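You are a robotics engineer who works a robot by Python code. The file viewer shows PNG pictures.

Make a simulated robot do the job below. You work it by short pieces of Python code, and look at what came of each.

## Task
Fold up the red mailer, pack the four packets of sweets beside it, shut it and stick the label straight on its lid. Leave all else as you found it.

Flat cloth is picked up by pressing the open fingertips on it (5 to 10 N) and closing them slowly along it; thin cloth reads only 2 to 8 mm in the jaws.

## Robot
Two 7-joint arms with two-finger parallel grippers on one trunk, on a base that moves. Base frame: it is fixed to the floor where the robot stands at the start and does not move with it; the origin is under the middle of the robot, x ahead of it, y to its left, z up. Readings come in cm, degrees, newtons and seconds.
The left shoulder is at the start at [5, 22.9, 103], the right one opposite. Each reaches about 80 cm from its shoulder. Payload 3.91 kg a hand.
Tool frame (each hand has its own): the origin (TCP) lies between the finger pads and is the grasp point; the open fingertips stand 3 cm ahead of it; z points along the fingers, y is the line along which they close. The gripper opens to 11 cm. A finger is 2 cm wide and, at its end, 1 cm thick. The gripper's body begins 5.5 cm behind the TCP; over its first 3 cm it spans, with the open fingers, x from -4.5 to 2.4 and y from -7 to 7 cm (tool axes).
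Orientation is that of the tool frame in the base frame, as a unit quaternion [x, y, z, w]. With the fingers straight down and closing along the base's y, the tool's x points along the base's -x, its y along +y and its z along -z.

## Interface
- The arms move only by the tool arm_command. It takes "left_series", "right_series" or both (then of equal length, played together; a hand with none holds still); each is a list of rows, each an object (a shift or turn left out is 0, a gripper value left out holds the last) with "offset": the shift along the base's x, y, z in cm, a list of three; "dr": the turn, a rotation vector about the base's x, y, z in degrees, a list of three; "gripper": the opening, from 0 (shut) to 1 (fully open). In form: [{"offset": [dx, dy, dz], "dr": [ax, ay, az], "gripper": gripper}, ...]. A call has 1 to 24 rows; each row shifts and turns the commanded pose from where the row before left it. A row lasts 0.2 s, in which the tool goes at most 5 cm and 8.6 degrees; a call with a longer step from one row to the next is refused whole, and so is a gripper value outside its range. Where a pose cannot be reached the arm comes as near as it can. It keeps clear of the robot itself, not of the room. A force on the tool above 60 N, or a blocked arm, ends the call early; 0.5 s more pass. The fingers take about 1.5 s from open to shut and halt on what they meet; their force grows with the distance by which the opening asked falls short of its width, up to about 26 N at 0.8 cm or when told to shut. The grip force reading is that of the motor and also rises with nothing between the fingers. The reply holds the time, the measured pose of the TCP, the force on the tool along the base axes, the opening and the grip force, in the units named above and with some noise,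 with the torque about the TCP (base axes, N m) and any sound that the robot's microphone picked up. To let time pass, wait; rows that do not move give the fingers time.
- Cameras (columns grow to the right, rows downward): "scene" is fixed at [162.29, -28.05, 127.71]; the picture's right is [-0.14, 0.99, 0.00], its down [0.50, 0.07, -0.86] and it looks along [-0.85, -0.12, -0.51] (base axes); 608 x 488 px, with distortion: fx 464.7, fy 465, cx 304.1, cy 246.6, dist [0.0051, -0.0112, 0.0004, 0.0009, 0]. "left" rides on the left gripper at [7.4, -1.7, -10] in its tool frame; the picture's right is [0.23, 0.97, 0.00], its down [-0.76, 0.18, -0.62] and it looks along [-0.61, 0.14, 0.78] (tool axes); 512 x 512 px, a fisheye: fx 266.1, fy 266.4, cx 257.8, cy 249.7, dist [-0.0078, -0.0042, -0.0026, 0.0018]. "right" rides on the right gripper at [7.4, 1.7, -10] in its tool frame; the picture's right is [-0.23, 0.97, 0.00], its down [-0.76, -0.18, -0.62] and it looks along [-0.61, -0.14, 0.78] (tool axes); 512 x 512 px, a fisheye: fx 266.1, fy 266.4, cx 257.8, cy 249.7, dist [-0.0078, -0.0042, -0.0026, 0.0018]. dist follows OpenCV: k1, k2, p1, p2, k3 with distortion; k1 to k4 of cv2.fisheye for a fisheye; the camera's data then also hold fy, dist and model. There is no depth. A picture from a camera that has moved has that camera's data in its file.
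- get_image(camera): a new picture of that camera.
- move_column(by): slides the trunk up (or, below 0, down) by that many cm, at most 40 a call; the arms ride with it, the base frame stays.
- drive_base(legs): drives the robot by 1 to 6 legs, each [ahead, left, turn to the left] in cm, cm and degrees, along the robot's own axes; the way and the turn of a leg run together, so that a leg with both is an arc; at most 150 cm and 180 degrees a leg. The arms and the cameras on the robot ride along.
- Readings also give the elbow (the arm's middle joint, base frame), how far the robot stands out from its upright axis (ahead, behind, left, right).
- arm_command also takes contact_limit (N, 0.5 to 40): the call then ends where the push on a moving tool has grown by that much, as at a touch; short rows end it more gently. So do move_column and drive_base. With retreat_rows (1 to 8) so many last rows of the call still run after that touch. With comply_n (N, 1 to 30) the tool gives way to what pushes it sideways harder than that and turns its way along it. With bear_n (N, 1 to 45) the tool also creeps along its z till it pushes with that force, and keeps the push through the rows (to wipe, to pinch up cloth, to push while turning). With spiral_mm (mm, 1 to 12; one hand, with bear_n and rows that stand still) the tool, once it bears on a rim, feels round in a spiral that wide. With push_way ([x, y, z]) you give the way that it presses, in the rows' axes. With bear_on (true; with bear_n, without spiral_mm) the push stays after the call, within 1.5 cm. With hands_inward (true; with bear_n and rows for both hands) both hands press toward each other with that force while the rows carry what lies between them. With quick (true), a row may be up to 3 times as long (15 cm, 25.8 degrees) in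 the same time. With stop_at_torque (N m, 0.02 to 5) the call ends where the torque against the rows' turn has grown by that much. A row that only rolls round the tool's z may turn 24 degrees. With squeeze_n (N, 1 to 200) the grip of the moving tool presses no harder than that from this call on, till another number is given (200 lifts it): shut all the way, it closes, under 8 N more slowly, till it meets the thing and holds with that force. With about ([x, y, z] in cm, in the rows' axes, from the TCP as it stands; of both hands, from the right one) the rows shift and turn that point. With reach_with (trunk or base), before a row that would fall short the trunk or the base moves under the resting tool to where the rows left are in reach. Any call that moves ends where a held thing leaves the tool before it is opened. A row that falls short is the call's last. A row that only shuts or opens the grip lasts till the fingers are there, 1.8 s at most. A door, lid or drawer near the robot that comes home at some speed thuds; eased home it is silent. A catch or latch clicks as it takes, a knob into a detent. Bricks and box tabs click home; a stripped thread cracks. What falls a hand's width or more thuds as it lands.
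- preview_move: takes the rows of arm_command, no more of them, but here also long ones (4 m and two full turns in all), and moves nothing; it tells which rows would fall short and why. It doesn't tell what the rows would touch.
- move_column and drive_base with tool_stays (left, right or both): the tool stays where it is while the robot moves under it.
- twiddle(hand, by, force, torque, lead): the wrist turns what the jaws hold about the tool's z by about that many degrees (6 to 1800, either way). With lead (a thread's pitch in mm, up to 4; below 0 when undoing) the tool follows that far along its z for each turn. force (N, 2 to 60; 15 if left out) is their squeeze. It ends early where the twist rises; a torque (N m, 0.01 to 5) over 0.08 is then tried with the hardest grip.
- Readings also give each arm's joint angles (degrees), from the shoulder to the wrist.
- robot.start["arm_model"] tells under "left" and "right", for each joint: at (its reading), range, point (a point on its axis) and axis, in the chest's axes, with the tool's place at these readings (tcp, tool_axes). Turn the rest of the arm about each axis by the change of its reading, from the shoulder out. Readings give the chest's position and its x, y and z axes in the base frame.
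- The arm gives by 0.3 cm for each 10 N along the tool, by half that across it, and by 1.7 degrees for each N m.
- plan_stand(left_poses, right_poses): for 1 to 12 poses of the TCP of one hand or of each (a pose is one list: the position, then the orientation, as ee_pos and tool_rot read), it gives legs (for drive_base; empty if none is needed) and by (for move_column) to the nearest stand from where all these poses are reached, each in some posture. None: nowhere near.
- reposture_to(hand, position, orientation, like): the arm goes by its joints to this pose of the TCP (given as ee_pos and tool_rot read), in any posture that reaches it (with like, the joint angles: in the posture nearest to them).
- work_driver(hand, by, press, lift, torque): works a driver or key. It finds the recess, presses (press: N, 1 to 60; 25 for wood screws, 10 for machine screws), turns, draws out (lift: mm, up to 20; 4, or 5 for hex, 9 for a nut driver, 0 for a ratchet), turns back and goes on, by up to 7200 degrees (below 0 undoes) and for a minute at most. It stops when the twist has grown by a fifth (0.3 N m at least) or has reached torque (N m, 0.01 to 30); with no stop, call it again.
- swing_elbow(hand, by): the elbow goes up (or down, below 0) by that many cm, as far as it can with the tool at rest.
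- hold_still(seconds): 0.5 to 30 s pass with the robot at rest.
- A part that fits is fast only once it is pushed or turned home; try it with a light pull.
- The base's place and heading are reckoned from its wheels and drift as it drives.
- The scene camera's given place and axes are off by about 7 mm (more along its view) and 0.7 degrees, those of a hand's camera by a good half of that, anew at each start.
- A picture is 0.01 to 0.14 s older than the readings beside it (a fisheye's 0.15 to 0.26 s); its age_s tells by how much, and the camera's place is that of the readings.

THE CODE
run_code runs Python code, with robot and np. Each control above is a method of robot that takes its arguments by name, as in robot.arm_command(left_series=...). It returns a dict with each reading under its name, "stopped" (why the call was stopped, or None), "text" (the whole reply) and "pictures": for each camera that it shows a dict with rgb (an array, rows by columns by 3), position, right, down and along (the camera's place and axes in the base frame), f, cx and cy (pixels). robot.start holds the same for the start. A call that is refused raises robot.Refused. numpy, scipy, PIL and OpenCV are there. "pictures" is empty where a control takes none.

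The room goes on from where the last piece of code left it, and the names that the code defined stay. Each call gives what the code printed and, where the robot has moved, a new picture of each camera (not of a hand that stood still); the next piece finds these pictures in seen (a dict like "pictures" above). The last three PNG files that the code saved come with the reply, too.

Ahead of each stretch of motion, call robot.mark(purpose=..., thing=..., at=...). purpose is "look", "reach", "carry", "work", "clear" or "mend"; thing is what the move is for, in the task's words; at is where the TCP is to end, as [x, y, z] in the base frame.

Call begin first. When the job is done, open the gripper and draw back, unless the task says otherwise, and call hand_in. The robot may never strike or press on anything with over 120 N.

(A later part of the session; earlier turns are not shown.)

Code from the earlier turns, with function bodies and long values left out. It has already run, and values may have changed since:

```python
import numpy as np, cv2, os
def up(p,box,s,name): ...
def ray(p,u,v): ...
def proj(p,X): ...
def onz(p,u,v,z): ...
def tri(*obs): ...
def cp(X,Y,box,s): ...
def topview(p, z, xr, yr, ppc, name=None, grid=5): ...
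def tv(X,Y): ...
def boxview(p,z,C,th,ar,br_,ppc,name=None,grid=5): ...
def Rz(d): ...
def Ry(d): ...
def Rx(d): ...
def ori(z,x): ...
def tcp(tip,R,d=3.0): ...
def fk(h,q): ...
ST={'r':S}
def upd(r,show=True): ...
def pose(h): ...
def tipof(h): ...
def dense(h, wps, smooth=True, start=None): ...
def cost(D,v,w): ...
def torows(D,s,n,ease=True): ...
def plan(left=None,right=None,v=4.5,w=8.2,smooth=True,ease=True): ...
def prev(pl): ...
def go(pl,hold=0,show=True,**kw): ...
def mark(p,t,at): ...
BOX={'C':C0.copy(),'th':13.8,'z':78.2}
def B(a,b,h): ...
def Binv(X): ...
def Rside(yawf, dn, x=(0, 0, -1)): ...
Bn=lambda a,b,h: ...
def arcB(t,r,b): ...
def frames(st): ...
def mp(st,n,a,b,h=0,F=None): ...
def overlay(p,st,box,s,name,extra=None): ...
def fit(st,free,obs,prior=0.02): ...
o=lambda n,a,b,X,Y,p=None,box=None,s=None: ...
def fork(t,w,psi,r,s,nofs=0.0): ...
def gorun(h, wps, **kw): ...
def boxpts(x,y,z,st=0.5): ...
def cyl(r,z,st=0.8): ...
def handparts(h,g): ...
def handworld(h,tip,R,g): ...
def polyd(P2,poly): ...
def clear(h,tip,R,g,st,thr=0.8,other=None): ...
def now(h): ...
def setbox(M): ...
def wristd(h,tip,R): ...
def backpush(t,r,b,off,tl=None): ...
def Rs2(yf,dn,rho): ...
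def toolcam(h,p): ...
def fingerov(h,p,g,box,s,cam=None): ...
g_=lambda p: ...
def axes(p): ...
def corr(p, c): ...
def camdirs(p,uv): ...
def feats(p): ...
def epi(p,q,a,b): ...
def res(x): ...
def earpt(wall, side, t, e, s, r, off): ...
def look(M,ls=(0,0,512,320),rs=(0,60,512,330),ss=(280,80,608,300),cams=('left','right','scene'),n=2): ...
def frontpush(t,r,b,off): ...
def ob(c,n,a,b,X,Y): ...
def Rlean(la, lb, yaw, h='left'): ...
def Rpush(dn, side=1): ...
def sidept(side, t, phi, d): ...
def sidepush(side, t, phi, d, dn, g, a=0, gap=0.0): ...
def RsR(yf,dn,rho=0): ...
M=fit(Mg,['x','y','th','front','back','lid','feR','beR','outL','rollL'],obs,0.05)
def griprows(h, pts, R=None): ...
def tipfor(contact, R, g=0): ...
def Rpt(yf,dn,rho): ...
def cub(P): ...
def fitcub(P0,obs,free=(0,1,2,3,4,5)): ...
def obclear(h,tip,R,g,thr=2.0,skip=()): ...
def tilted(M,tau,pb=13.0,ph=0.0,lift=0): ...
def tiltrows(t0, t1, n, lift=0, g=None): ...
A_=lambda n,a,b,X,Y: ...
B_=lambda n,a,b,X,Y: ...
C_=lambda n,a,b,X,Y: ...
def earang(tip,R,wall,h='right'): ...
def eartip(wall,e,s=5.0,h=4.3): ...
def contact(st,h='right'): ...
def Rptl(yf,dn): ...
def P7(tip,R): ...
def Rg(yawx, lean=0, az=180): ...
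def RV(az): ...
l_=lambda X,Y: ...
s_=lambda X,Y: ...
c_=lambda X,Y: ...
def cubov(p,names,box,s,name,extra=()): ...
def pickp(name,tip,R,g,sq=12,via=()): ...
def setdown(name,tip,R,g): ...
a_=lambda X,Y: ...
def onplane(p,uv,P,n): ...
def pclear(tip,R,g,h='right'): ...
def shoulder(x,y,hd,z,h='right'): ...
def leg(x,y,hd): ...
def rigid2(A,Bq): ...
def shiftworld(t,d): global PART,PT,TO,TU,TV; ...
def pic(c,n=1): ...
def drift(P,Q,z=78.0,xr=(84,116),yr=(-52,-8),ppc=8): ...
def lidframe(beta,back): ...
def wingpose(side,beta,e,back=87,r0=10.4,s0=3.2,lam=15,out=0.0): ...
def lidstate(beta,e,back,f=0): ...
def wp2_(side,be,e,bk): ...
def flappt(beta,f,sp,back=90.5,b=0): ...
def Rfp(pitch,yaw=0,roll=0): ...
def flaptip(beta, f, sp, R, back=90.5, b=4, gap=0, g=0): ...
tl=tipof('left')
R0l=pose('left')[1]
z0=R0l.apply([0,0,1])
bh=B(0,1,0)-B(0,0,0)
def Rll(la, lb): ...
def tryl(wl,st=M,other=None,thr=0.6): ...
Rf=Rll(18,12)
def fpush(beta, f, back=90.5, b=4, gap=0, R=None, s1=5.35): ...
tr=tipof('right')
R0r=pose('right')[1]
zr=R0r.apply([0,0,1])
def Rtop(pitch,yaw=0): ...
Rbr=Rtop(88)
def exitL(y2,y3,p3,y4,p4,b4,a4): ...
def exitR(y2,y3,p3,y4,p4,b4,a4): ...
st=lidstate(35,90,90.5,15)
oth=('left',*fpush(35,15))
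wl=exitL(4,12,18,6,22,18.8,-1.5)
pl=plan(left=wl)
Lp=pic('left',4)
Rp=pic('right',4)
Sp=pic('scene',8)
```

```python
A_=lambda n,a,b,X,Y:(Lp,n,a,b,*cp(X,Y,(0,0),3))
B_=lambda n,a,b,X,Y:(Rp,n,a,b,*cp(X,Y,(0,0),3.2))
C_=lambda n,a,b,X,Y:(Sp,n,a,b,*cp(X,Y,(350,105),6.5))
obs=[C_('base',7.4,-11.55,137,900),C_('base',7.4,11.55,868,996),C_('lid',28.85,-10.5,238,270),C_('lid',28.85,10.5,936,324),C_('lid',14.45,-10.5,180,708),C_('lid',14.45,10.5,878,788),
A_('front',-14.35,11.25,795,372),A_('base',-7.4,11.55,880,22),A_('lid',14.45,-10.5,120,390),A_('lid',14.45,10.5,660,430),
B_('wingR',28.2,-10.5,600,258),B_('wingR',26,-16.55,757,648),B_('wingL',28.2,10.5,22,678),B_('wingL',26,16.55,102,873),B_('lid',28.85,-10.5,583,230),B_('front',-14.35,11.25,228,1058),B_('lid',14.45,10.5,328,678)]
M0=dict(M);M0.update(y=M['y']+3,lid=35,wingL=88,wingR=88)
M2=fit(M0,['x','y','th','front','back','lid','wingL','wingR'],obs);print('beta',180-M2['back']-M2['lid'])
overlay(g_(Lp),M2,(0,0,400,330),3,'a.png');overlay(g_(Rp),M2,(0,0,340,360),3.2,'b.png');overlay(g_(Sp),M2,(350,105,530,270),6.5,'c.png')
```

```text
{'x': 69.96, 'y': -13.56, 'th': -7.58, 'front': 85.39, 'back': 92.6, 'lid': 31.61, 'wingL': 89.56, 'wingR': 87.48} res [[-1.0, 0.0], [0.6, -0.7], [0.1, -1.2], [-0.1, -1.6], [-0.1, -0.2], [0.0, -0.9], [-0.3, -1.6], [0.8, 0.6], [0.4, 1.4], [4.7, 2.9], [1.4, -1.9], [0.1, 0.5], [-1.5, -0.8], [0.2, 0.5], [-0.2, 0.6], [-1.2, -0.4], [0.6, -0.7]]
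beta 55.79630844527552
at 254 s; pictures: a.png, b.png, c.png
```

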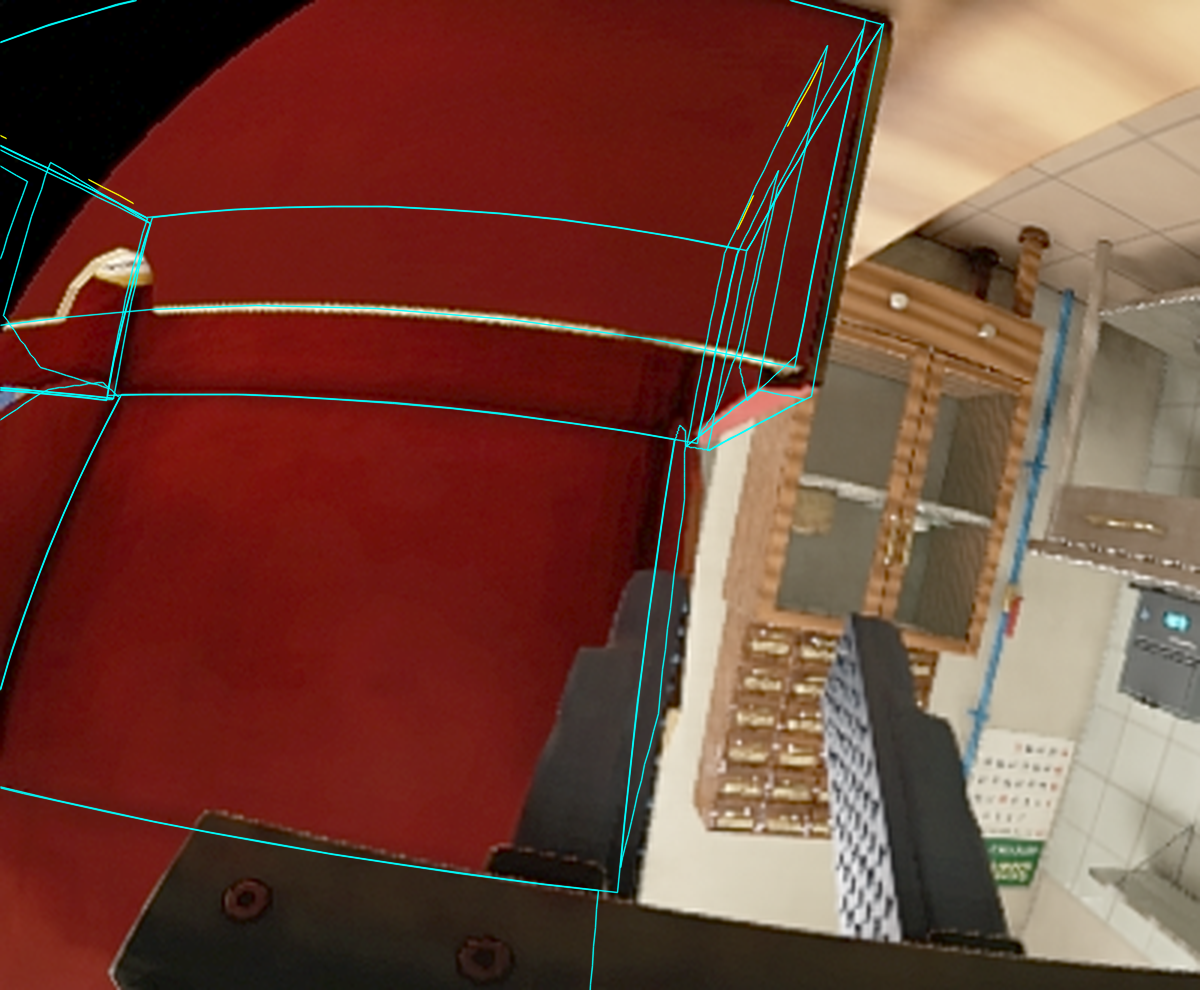

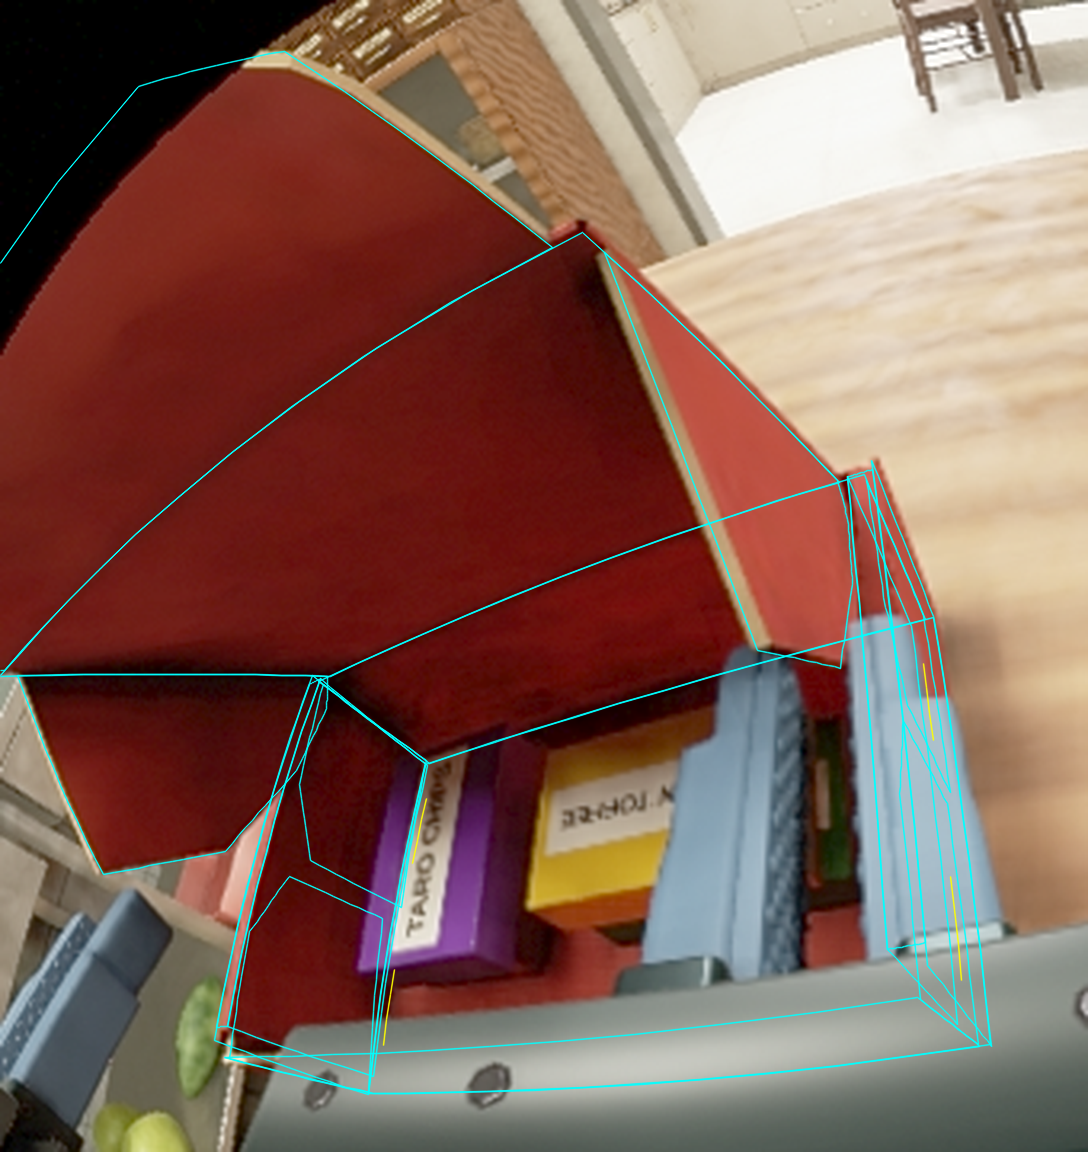

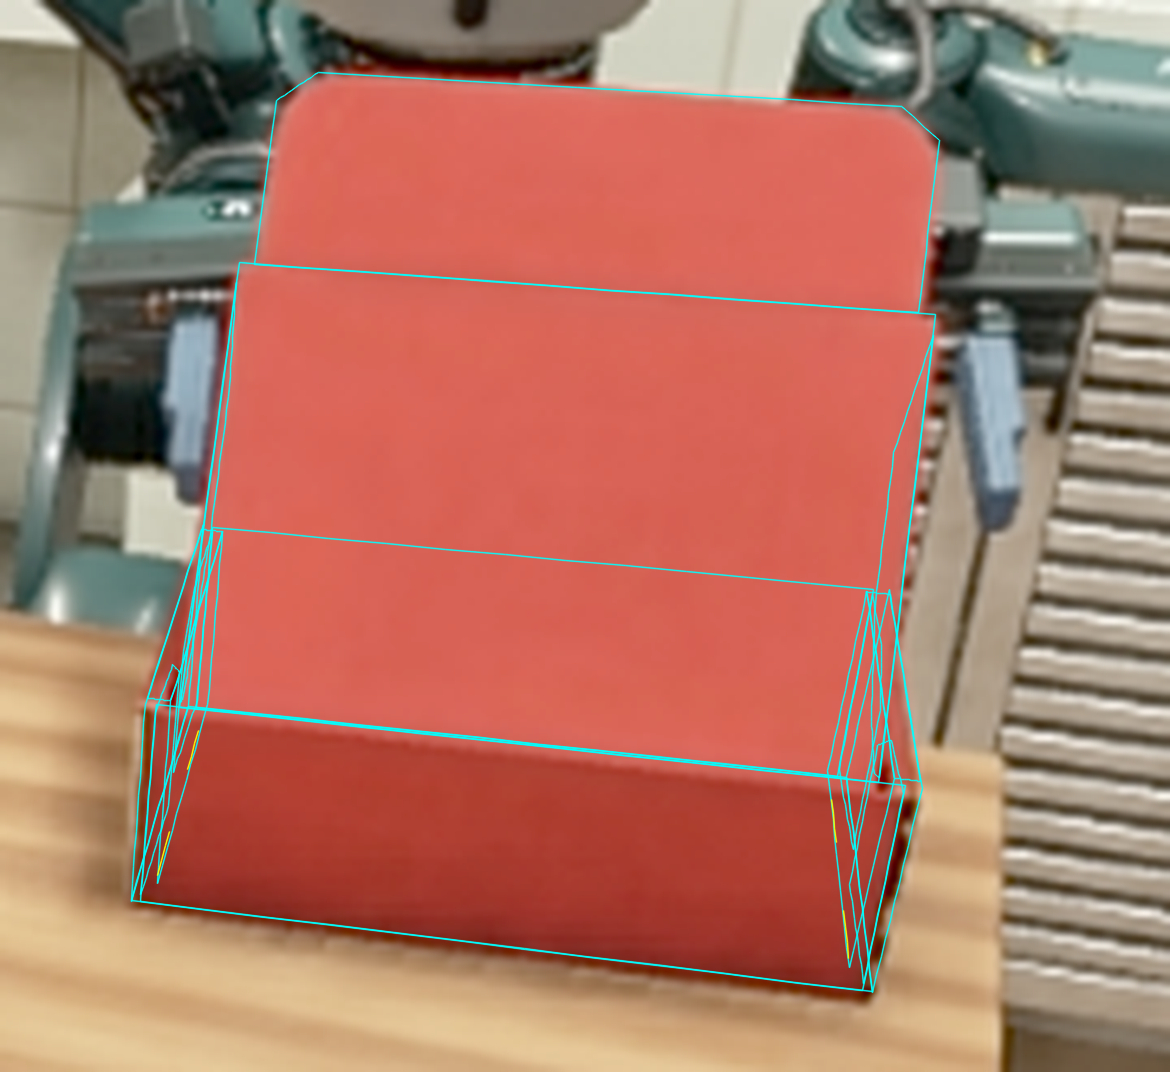

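```python
M.update(M2);setbox(M);bh=B(0,1,0)-B(0,0,0);ah=B(1,0,0)-B(0,0,0)
tl=tipof('left');R0l=pose('left')[1];tr=tipof('right');R0r=pose('right')[1]
print(np.round(Binv(tl),2),np.round(Binv(tr),2))
def flapside(beta,f,back=92.5,sp=3.8,b=7.7):
    P,e,n=flappt(beta,f,sp,back,b);return B(*(P+0.1*n)),Rz(BOX['th'])*ori([0,-1,0],e)
def Rl_(pitch,yaw,roll): return Rfp(pitch,yaw)*Rz(roll)
TF,RF_=flapside(55.8,0)
print('roll needed',(Rfp(0.01,-90).inv()*RF_).as_rotvec(degrees=True))
w1l=[(B(-5.3,12.2,10.1),Rl_(14,0,0),3.3)];w1r=[(B(-5.2,-11.2,9.8),Rtop(19,0)*Rz(5),2.2)]
def chk(h,w,st,thr=1.4,i0=0,other=None):
    D=dense(h,w);Ts=D[0]+D[1].apply([0,0,3]);G=D[2] if D[2] is not None else [ST['r'][h+'_opening']]*600
    print(' ',h,'minw',min(wristd(h,Ts[i],D[1][i]) for i in range(0,600,10)),'maxw',max(wristd(h,Ts[i],D[1][i]) for i in range(0,600,10)),[(i,c) for i in list(range(i0,600,20))+[599] for c in [clear(h,Ts[i],D[1][i],G[i],st,thr=thr,other=other)] if c])
    print('  ',end='');prev(plan(**{h:w}))
for p in(20,28,36):
    wl=w1l+[(B(-5.3,17,10.3),Rl_(13,-6,0),3.3),(B(-2.5,20,11.5),Rl_(p-4,-25,15),3.3),(B(-1.5,18.5,16),Rl_(p,-58,60),3.3),(B(-2.6,15.5,20.5),Rl_(p/2,-82,118),3.3),(TF+5.5*bh,RF_,3.3)]
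    print(p);chk('left',wl,M,i0=20)
Rbr=Rtop(88)
wr=w1r+[(B(-5.2,-16.3,9.9),Rtop(17,-10),2.4),(B(-1.5,-21,10.3),Rtop(20,-8),3),(B(4,-21.5,11.5),Rtop(38,-2),4),(B(9.5,-18.5,12),Rtop(62),6)]
chk('right',wr,M,i0=20)
```

```text
[-4.78 12.06 11.49] [ -3.08 -11.13  10.71]
roll needed [   0.01   -0.   -145.79]
20
  left minw 23.0 maxw 44.5 []
  rows 35 | every row is in reach
28
  left minw 23.0 maxw 44.5 []
  rows 37 | left hand would fall short: row 13, 14, 15, 16, 17, 18, 19 (row 13: joint 6, 7 at its end (1 is at the shoulder); short by 0.3 cm and 9.0 degrees; another posture of the arm reaches the last pose; with reach_with the robot looks for a place from which the rows are in reach)
36
  left minw 23.0 maxw 44.4 []
  rows 38 | left hand would fall short: row 14, 15, 16, 17, 18, 19 (row 14: joint 6, 7 at its end (1 is at the shoulder); short by 0.3 cm and 15.0 degrees; another posture of the arm reaches the last pose; with reach_with the robot looks for a place from which the rows are in reach)
  right minw 25.0 maxw 39.1 [(20, ['f-/wingR 1.0'])]
  rows 10 | every row is in reach
at 254 s; pictures: scene
```

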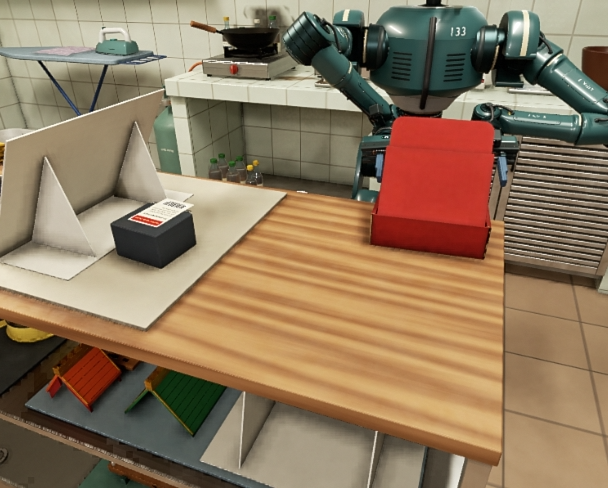

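```python
FOLD=[(55.8-(55.8-44)*f/92,f) for f in np.linspace(0,92,8)[1:]]
for p,r1,r2 in((24,-35,-100),(32,-45,-105),(18,-30,-95)):
    wl=w1l+[(B(-5.3,17,10.3),Rl_(13,-6,0),3.3),(B(-2.5,20,11.5),Rl_(p-4,-25,-8),3.3),(B(-1.5,18.5,16),Rl_(p,-58,r1),3.3),(B(-2.6,15.5,20.5),Rl_(p/2,-82,r2),3.3),(TF+5.5*bh,RF_,3.3)]
    print(p);chk('left',wl,M,i0=20)
    prev(plan(left=wl+[(TF,RF_)]+[flapside(*s) for s in FOLD]))
for s in FOLD[3:]:
    print(np.round(s),[c for c in clear('left',*flapside(*s),0.25,lidstate(s[0],88,92.5,s[1]),thr=1.2) if 'flap' not in c or c[0]!='f'])
```

```text
24
  left minw 23.0 maxw 44.6 []
  rows 22 | every row is in reach
rows 36 | every row is in reach
32
  left minw 23.0 maxw 44.6 []
  rows 22 | every row is in reach
rows 36 | every row is in reach
18
  left minw 23.0 maxw 44.7 []
  rows 23 | left hand would fall short: row 19, 20, 21, 22, 23 (row 19: joint 3, 7 at its end (1 is at the shoulder); short by 0.3 cm and 4.0 degrees; another posture of the arm reaches the last pose; with reach_with the robot looks for a place from which the rows are in reach)
rows 37 | left hand would fall short: row 10, 11, 12, 13 (row 10: joint 3, 7 at its end (1 is at the shoulder); short by 0.7 cm and 13.0 degrees; another posture of the arm reaches the last pose; with reach_with the robot looks for a place from which the rows are in reach)
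[49. 53.] []
[47. 66.] []
[46. 79.] ['f+/wingL 0.7']
[44. 92.] ['f+/wingL 0.1']
at 254 s; pictures: scene
```

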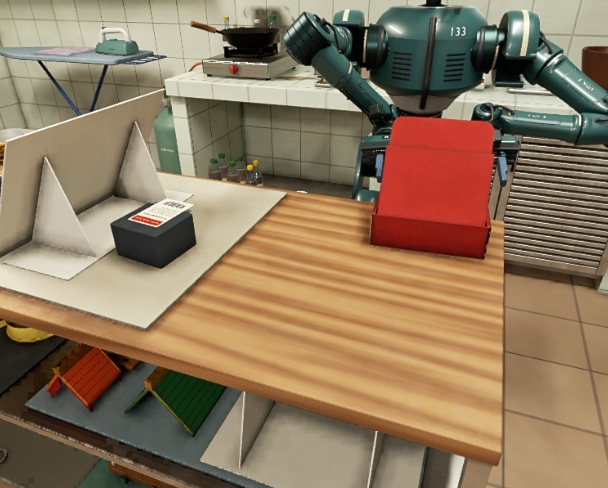

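```python
mark('mend','draw the fingers clear of the wings of the red mailer',tcp(*w1r[0][:2]))
pl=plan(left=w1l,right=w1r,v=1.2,w=4,ease=False);prev(pl)
r=go(pl,squeeze_n=200)
print(Binv(tipof('left')),Binv(tipof('right')))
for h in('left','right'): print(h,clear(*now(h),M,thr=2.5))
Lp=pic('left',2);Rp=pic('right',2)
overlay(g_(Lp),M,(0,0,400,330),2.6,'a.png');overlay(g_(Rp),M,(0,0,400,360),2.6,'b.png')
```

```text
rows 3 | every row is in reach
t 255.3 stopped: None
  left tip [66.31 -0.9  88.18] z [ 0.96 -0.12 -0.24] x [-0.24  0.03 -0.97] F [0.0, -0.3, 0.4] T [-0.01, 0.05, 0.0] op 3.32 gf 0.1 q [50, 53, -99, 141, -33, -87, 95]
  right tip [ 63.34 -23.8   87.97] z [ 0.94 -0.12 -0.33] x [ 0.31 -0.13  0.94] F [0.3, -0.2, 0.4] T [0.02, 0.01, -0.01] op 2.14 gf 0.1 q [97, 4, -135, 135, -160, 114, 151]
  > left joints allow a turn about the tool's z of: [300.0, -150.0]
  > right joints allow a turn about the tool's z of: [20.0, -350.0]
  > stops so far: 1, the hardest at 63 N
[-5.29 12.07  9.96] [ -5.21 -11.02   9.75]
left ['f-/feL 2.4', 'f-/wingL 1.8', 'f-/outL 2.2', 'f-/stripL 1.6', 'f-/inL 1.8']
right ['f+/feR 2.0', 'f+/wingR 2.2', 'f+/outR 1.6', 'f+/stripR 1.3', 'f+/inR 2.0', 'f-/wingR 1.9', 'f-/outR 2.4', 'f-/stripR 1.7', 'f-/inR 1.9']
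at 255 s; pictures: scene, right, left, a.png, b.png
```

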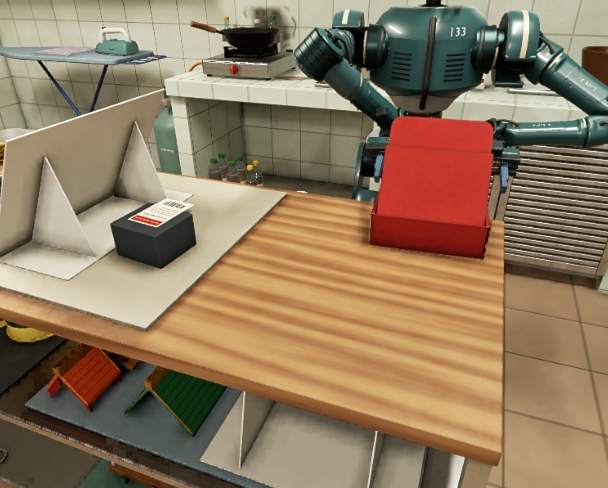

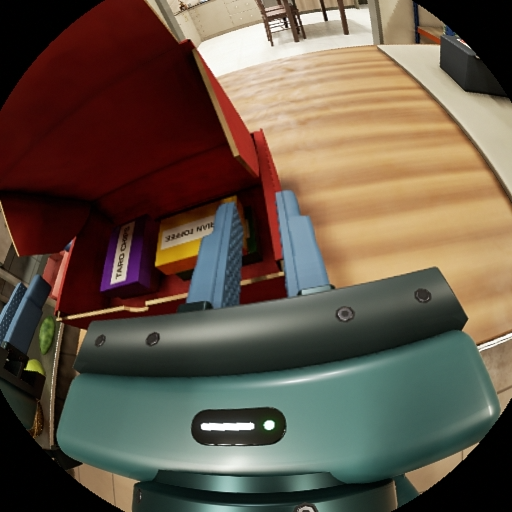

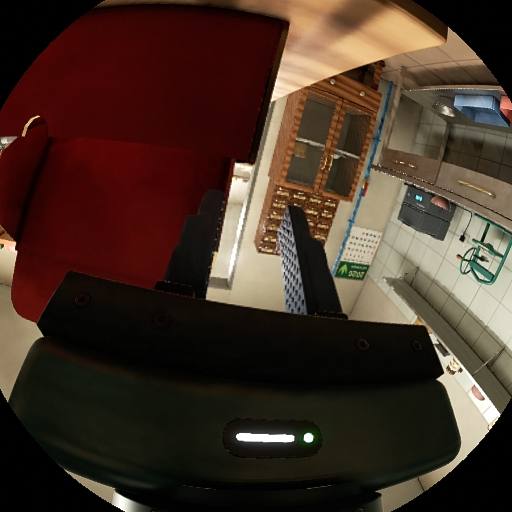

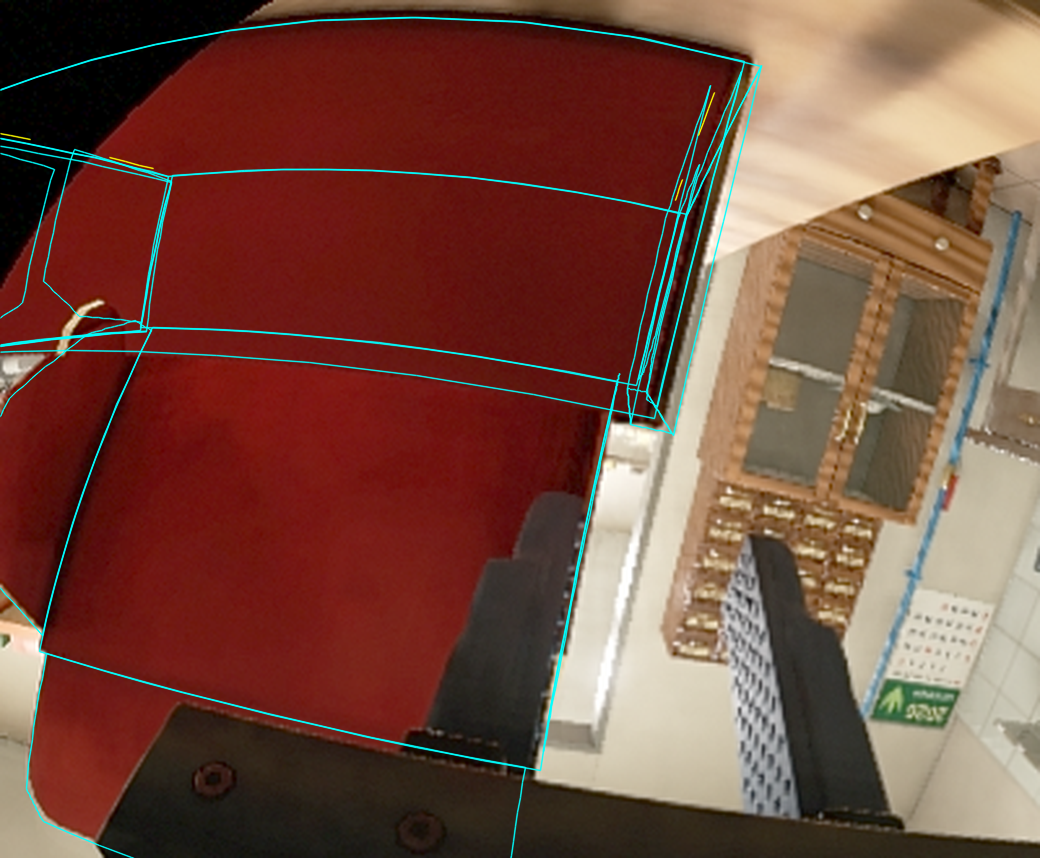

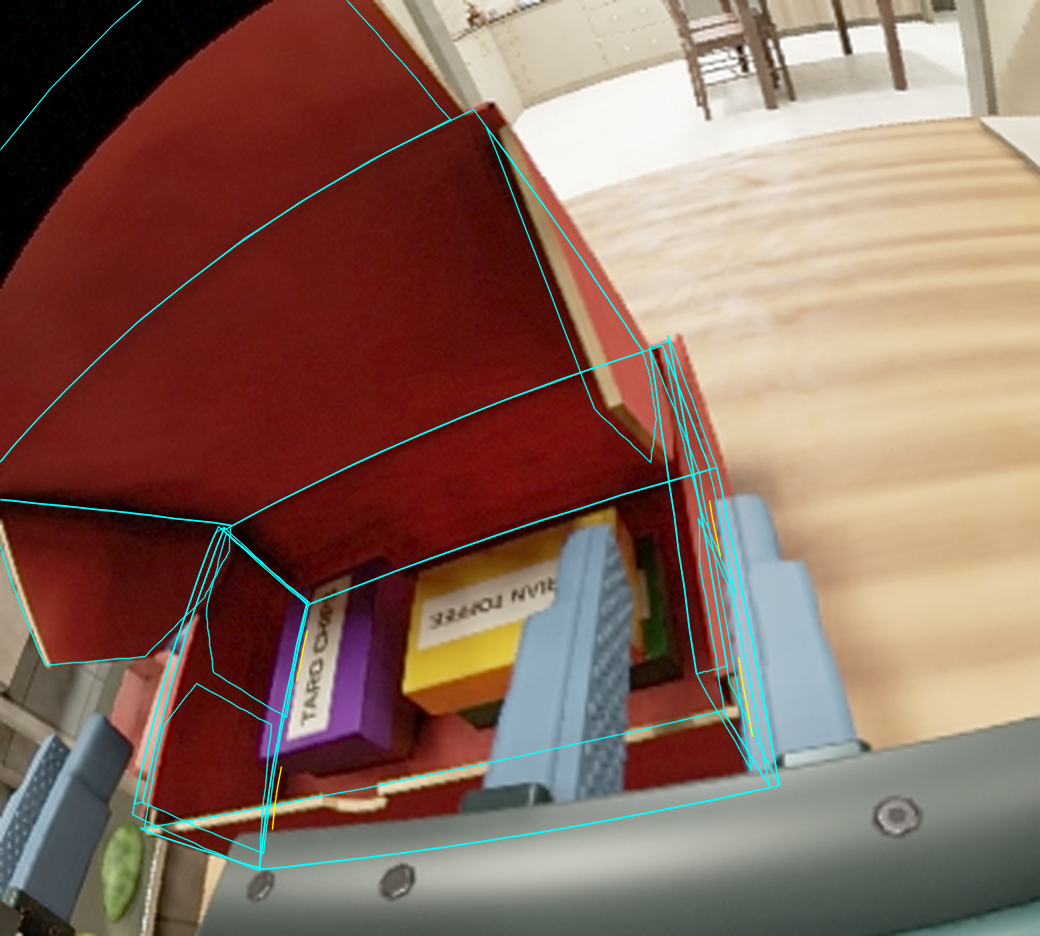

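```python
M['y']-=0.25;M['x']-=0.03;setbox(M)
TF,RF_=flapside(55.8,0,b=7.9)
p,r1,r2=28,-40,-102
wl=[(B(-5.4,17.3,10.3),Rl_(13,-6,0),3.3),(B(-2.5,20.3,11.5),Rl_(p-4,-25,-8),3.3),(B(-1.5,18.8,16),Rl_(p,-58,r1),3.3),(B(-2.6,15.8,20.5),Rl_(p/2,-82,r2),3.3),(TF+5.3*bh,RF_,3.3)]
wr=[(B(-5.4,-16.3,10.1),Rtop(17,-10),2.4),(B(-1.5,-21,10.5),Rtop(20,-8),3),(B(4,-21.5,11.5),Rtop(38,-2),4),(B(9.5,-18.5,12),Rtop(62),6),(B(11.5,-12.5,11.5),Rtop(80),9)]
chk('left',wl,M,thr=1.2);chk('right',wr,M,thr=1.2)
pl=plan(left=wl,right=wr,v=3.5);prev(pl)
```

```text
left minw 23.5 maxw 44.5 []
  rows 21 | every row is in reach
  right minw 24.7 maxw 48.8 []
  rows 12 | every row is in reach
rows 21 | every row is in reach
at 255 s; pictures: scene
```

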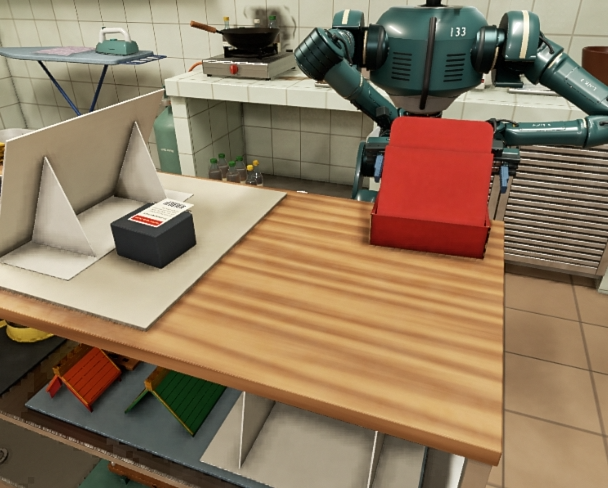

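```python
mark('reach','front flap of the lid of the red mailer',tcp(*wl[-1][:2]))
r=go(pl)
print(Binv(tipof('left')),Binv(tipof('right')),Binv(wl[-1][0]))
V=look(M,ls=(60,20,460,320),rs=(0,40,512,330),ss=(300,80,580,280))
```

```text
t 260.6 stopped: None
  left tip [ 68.83  -0.12 100.45] z [-0.13 -0.99 -0.  ] x [-0.56  0.07  0.83] F [-0.6, -0.2, 0.2] T [0.02, 0.02, 0.03] op 3.32 gf 0.1 q [52, 62, -58, 94, 164, -68, 54]
  right tip [ 79.71 -27.77  89.67] z [ 0.17 -0.02 -0.98] x [ 0.98 -0.13  0.17] F [0.2, -0.1, -0.1] T [0.01, -0.01, -0.01] op 8.98 gf 0.0 q [106, 21, -115, 79, -80, 70, 59]
  > left joints allow a turn about the tool's z of: [260.0, -110.0]
  > right joints allow a turn about the tool's z of: [110.0, -230.0]
  > stops so far: 1, the hardest at 63 N
[-2.9  13.43 22.23] [ 11.54 -12.54  11.45] [-3.05 13.2  22.15]
at 261 s; pictures: scene, right, left, a.png, b.png, c.png
```

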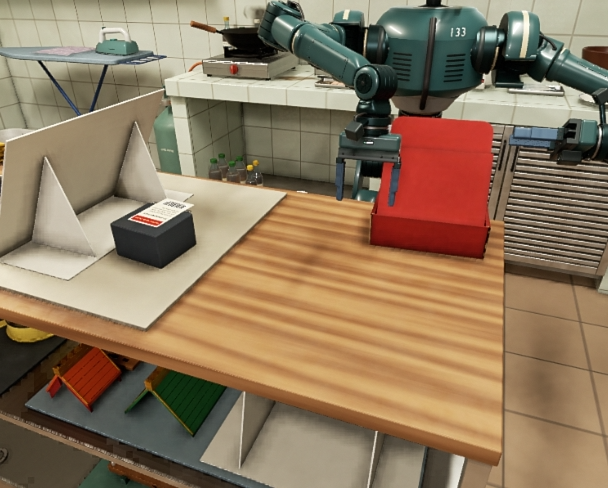

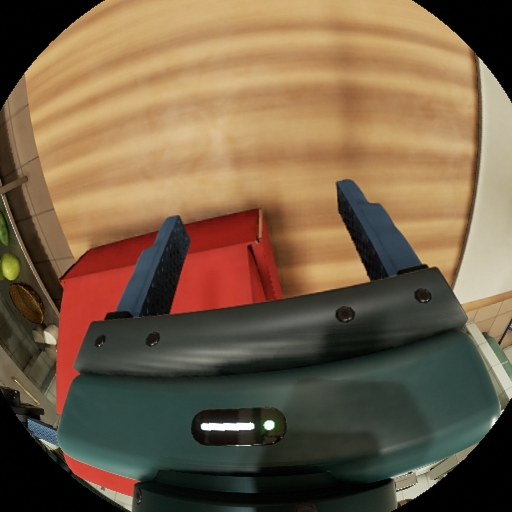

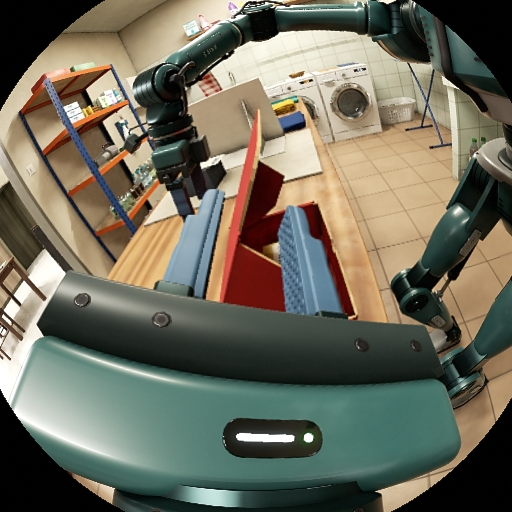

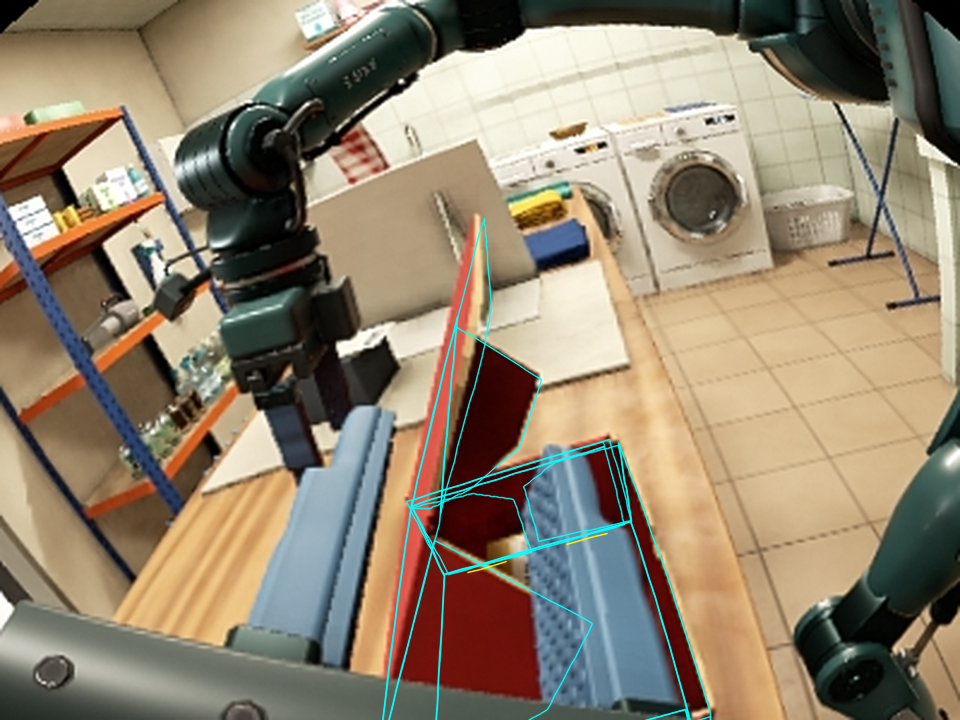

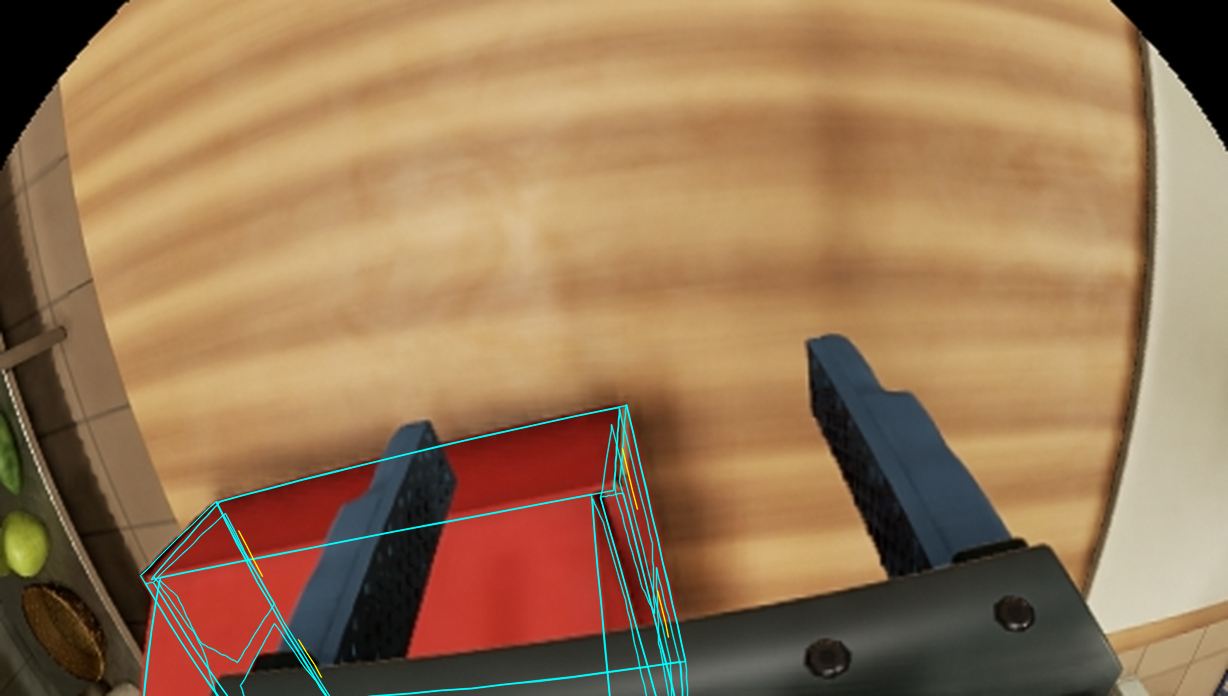

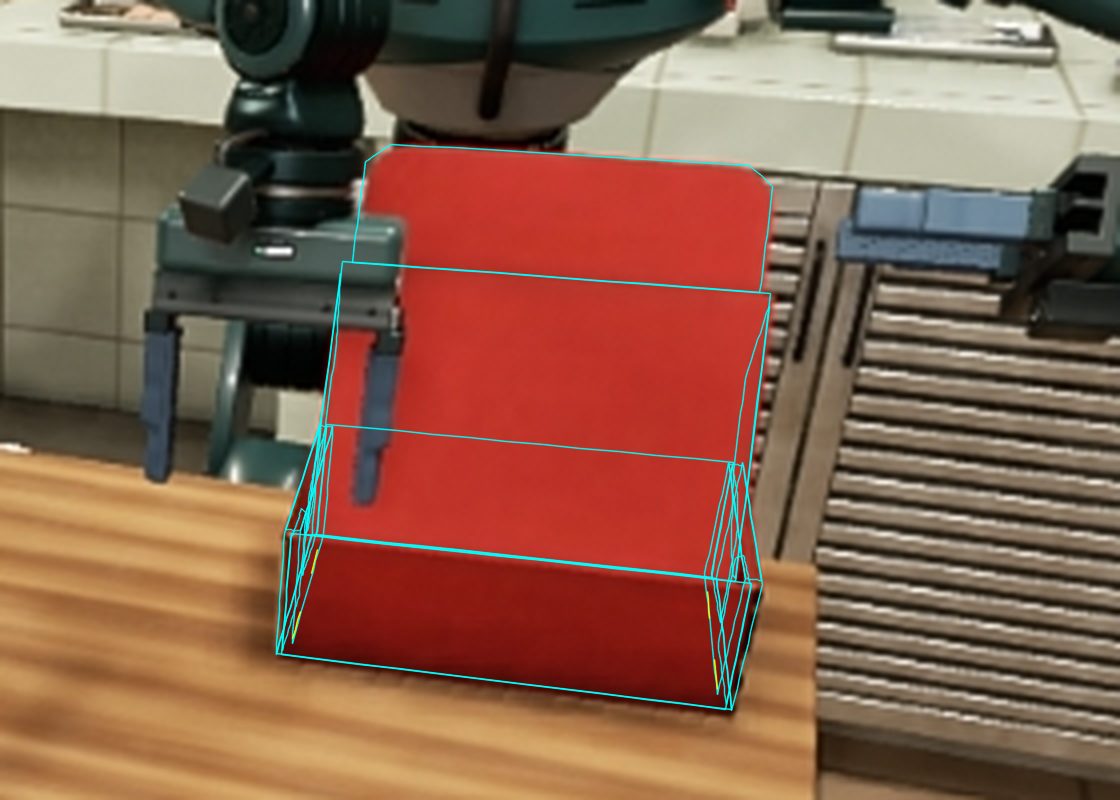

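```python
M['y']+=0.1;setbox(M)
TF,RF_=flapside(56,-1,b=7.95)
mark('reach','front flap of the lid of the red mailer',tcp(TF,RF_))
pl=plan(left=[(TF+2.5*bh,RF_,3.0),(TF,RF_,1.5)],v=2.0);pl['left_series'].append({'gripper':0})
r=go(pl,squeeze_n=24)
print(Binv(tipof('left')),Binv(TF))
ok=(not r['stopped']) and 0.1<r['left_opening']<0.4 and np.linalg.norm(r['left_force'])<4
if ok:
    FOLD=[(56-(56-43)*f/86,f) for f in np.linspace(0,86,9)[1:]]
    wl=[flapside(*s,b=7.95) for s in FOLD]
    wr=[(B(11.2,-5,9.5),Rtop(86),10),(B(10.2,-1.8,6.5),Rbr,10),(B(9.8,-1.5,5.0),Rbr,10)]
    chk('right',wr,lidstate(50,88,92.5,40),thr=1.2,other=('left',*flapside(50,40),0.3))
    pl=plan(left=wl,right=wr,w=7.5);prev(pl)
    mark('work','crease the front flap of the lid of the red mailer',tcp(*wl[-1]))
    r=go(pl)
    print(Binv(tipof('left')),Binv(tipof('right')),Binv(wl[-1][0]))
    M.update(lidstate(43,88.5,92.5,86))
    V=look(M,ls=(60,20,460,320),rs=(0,40,512,330),ss=(300,80,580,280))
```

```text
t 262.2 stopped: None
  left tip [ 67.92  -5.41 100.55] z [-0.13 -0.99  0.01] x [-0.54  0.08  0.84] F [0.7, -0.2, 0.9] T [0.02, -0.1, -0.06] op 0.21 gf 25.6 q [45, 55, -49, 98, 154, -61, 62]
  right tip [ 79.71 -27.79  89.67] z [ 0.17 -0.02 -0.98] x [ 0.98 -0.13  0.17] F [-1.0, 0.6, -1.0] T [-0.01, 0.03, -0.01] op 8.98 gf 0.0 q [106, 21, -115, 79, -80, 69, 59]
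  > left joints allow a turn about the tool's z of: [260.0, -110.0]
  > stops so far: 1, the hardest at 63 N
[-3.08  7.96 22.33] [-2.95  7.95 22.22]
  right minw 49.5 maxw 55.6 []
  rows 5 | every row is in reach
rows 15 | every row is in reach
t 265.6 stopped: None
  left tip [64.7  -5.11 92.46] z [-0.12 -0.99 -0.01] x [-0.73  0.09 -0.68] F [-0.3, -1.4, 0.8] T [0.15, 0.19, 0.0] op 0.21 gf 26.3 q [17, 41, -20, 100, 130, -73, -32]
  right tip [ 79.67 -16.55  83.23] z [ 0.04 -0.01 -1.  ] x [ 0.99 -0.13  0.04] F [-0.2, -0.9, 0.1] T [0.02, 0.03, -0.01] op 9.97 gf 0.1 q [95, 0, -113, 56, -75, 73, 57]
  > left joints allow a turn about the tool's z of: [150.0, -230.0]
  > right joints allow a turn about the tool's z of: [120.0, -230.0]
  > stops so far: 1, the hardest at 63 N
[-6.31  7.84 14.24] [10.03 -1.52  5.01] [-6.29  7.95 14.35]
at 266 s; pictures: scene, right, left, a.png, b.png, c.png
```

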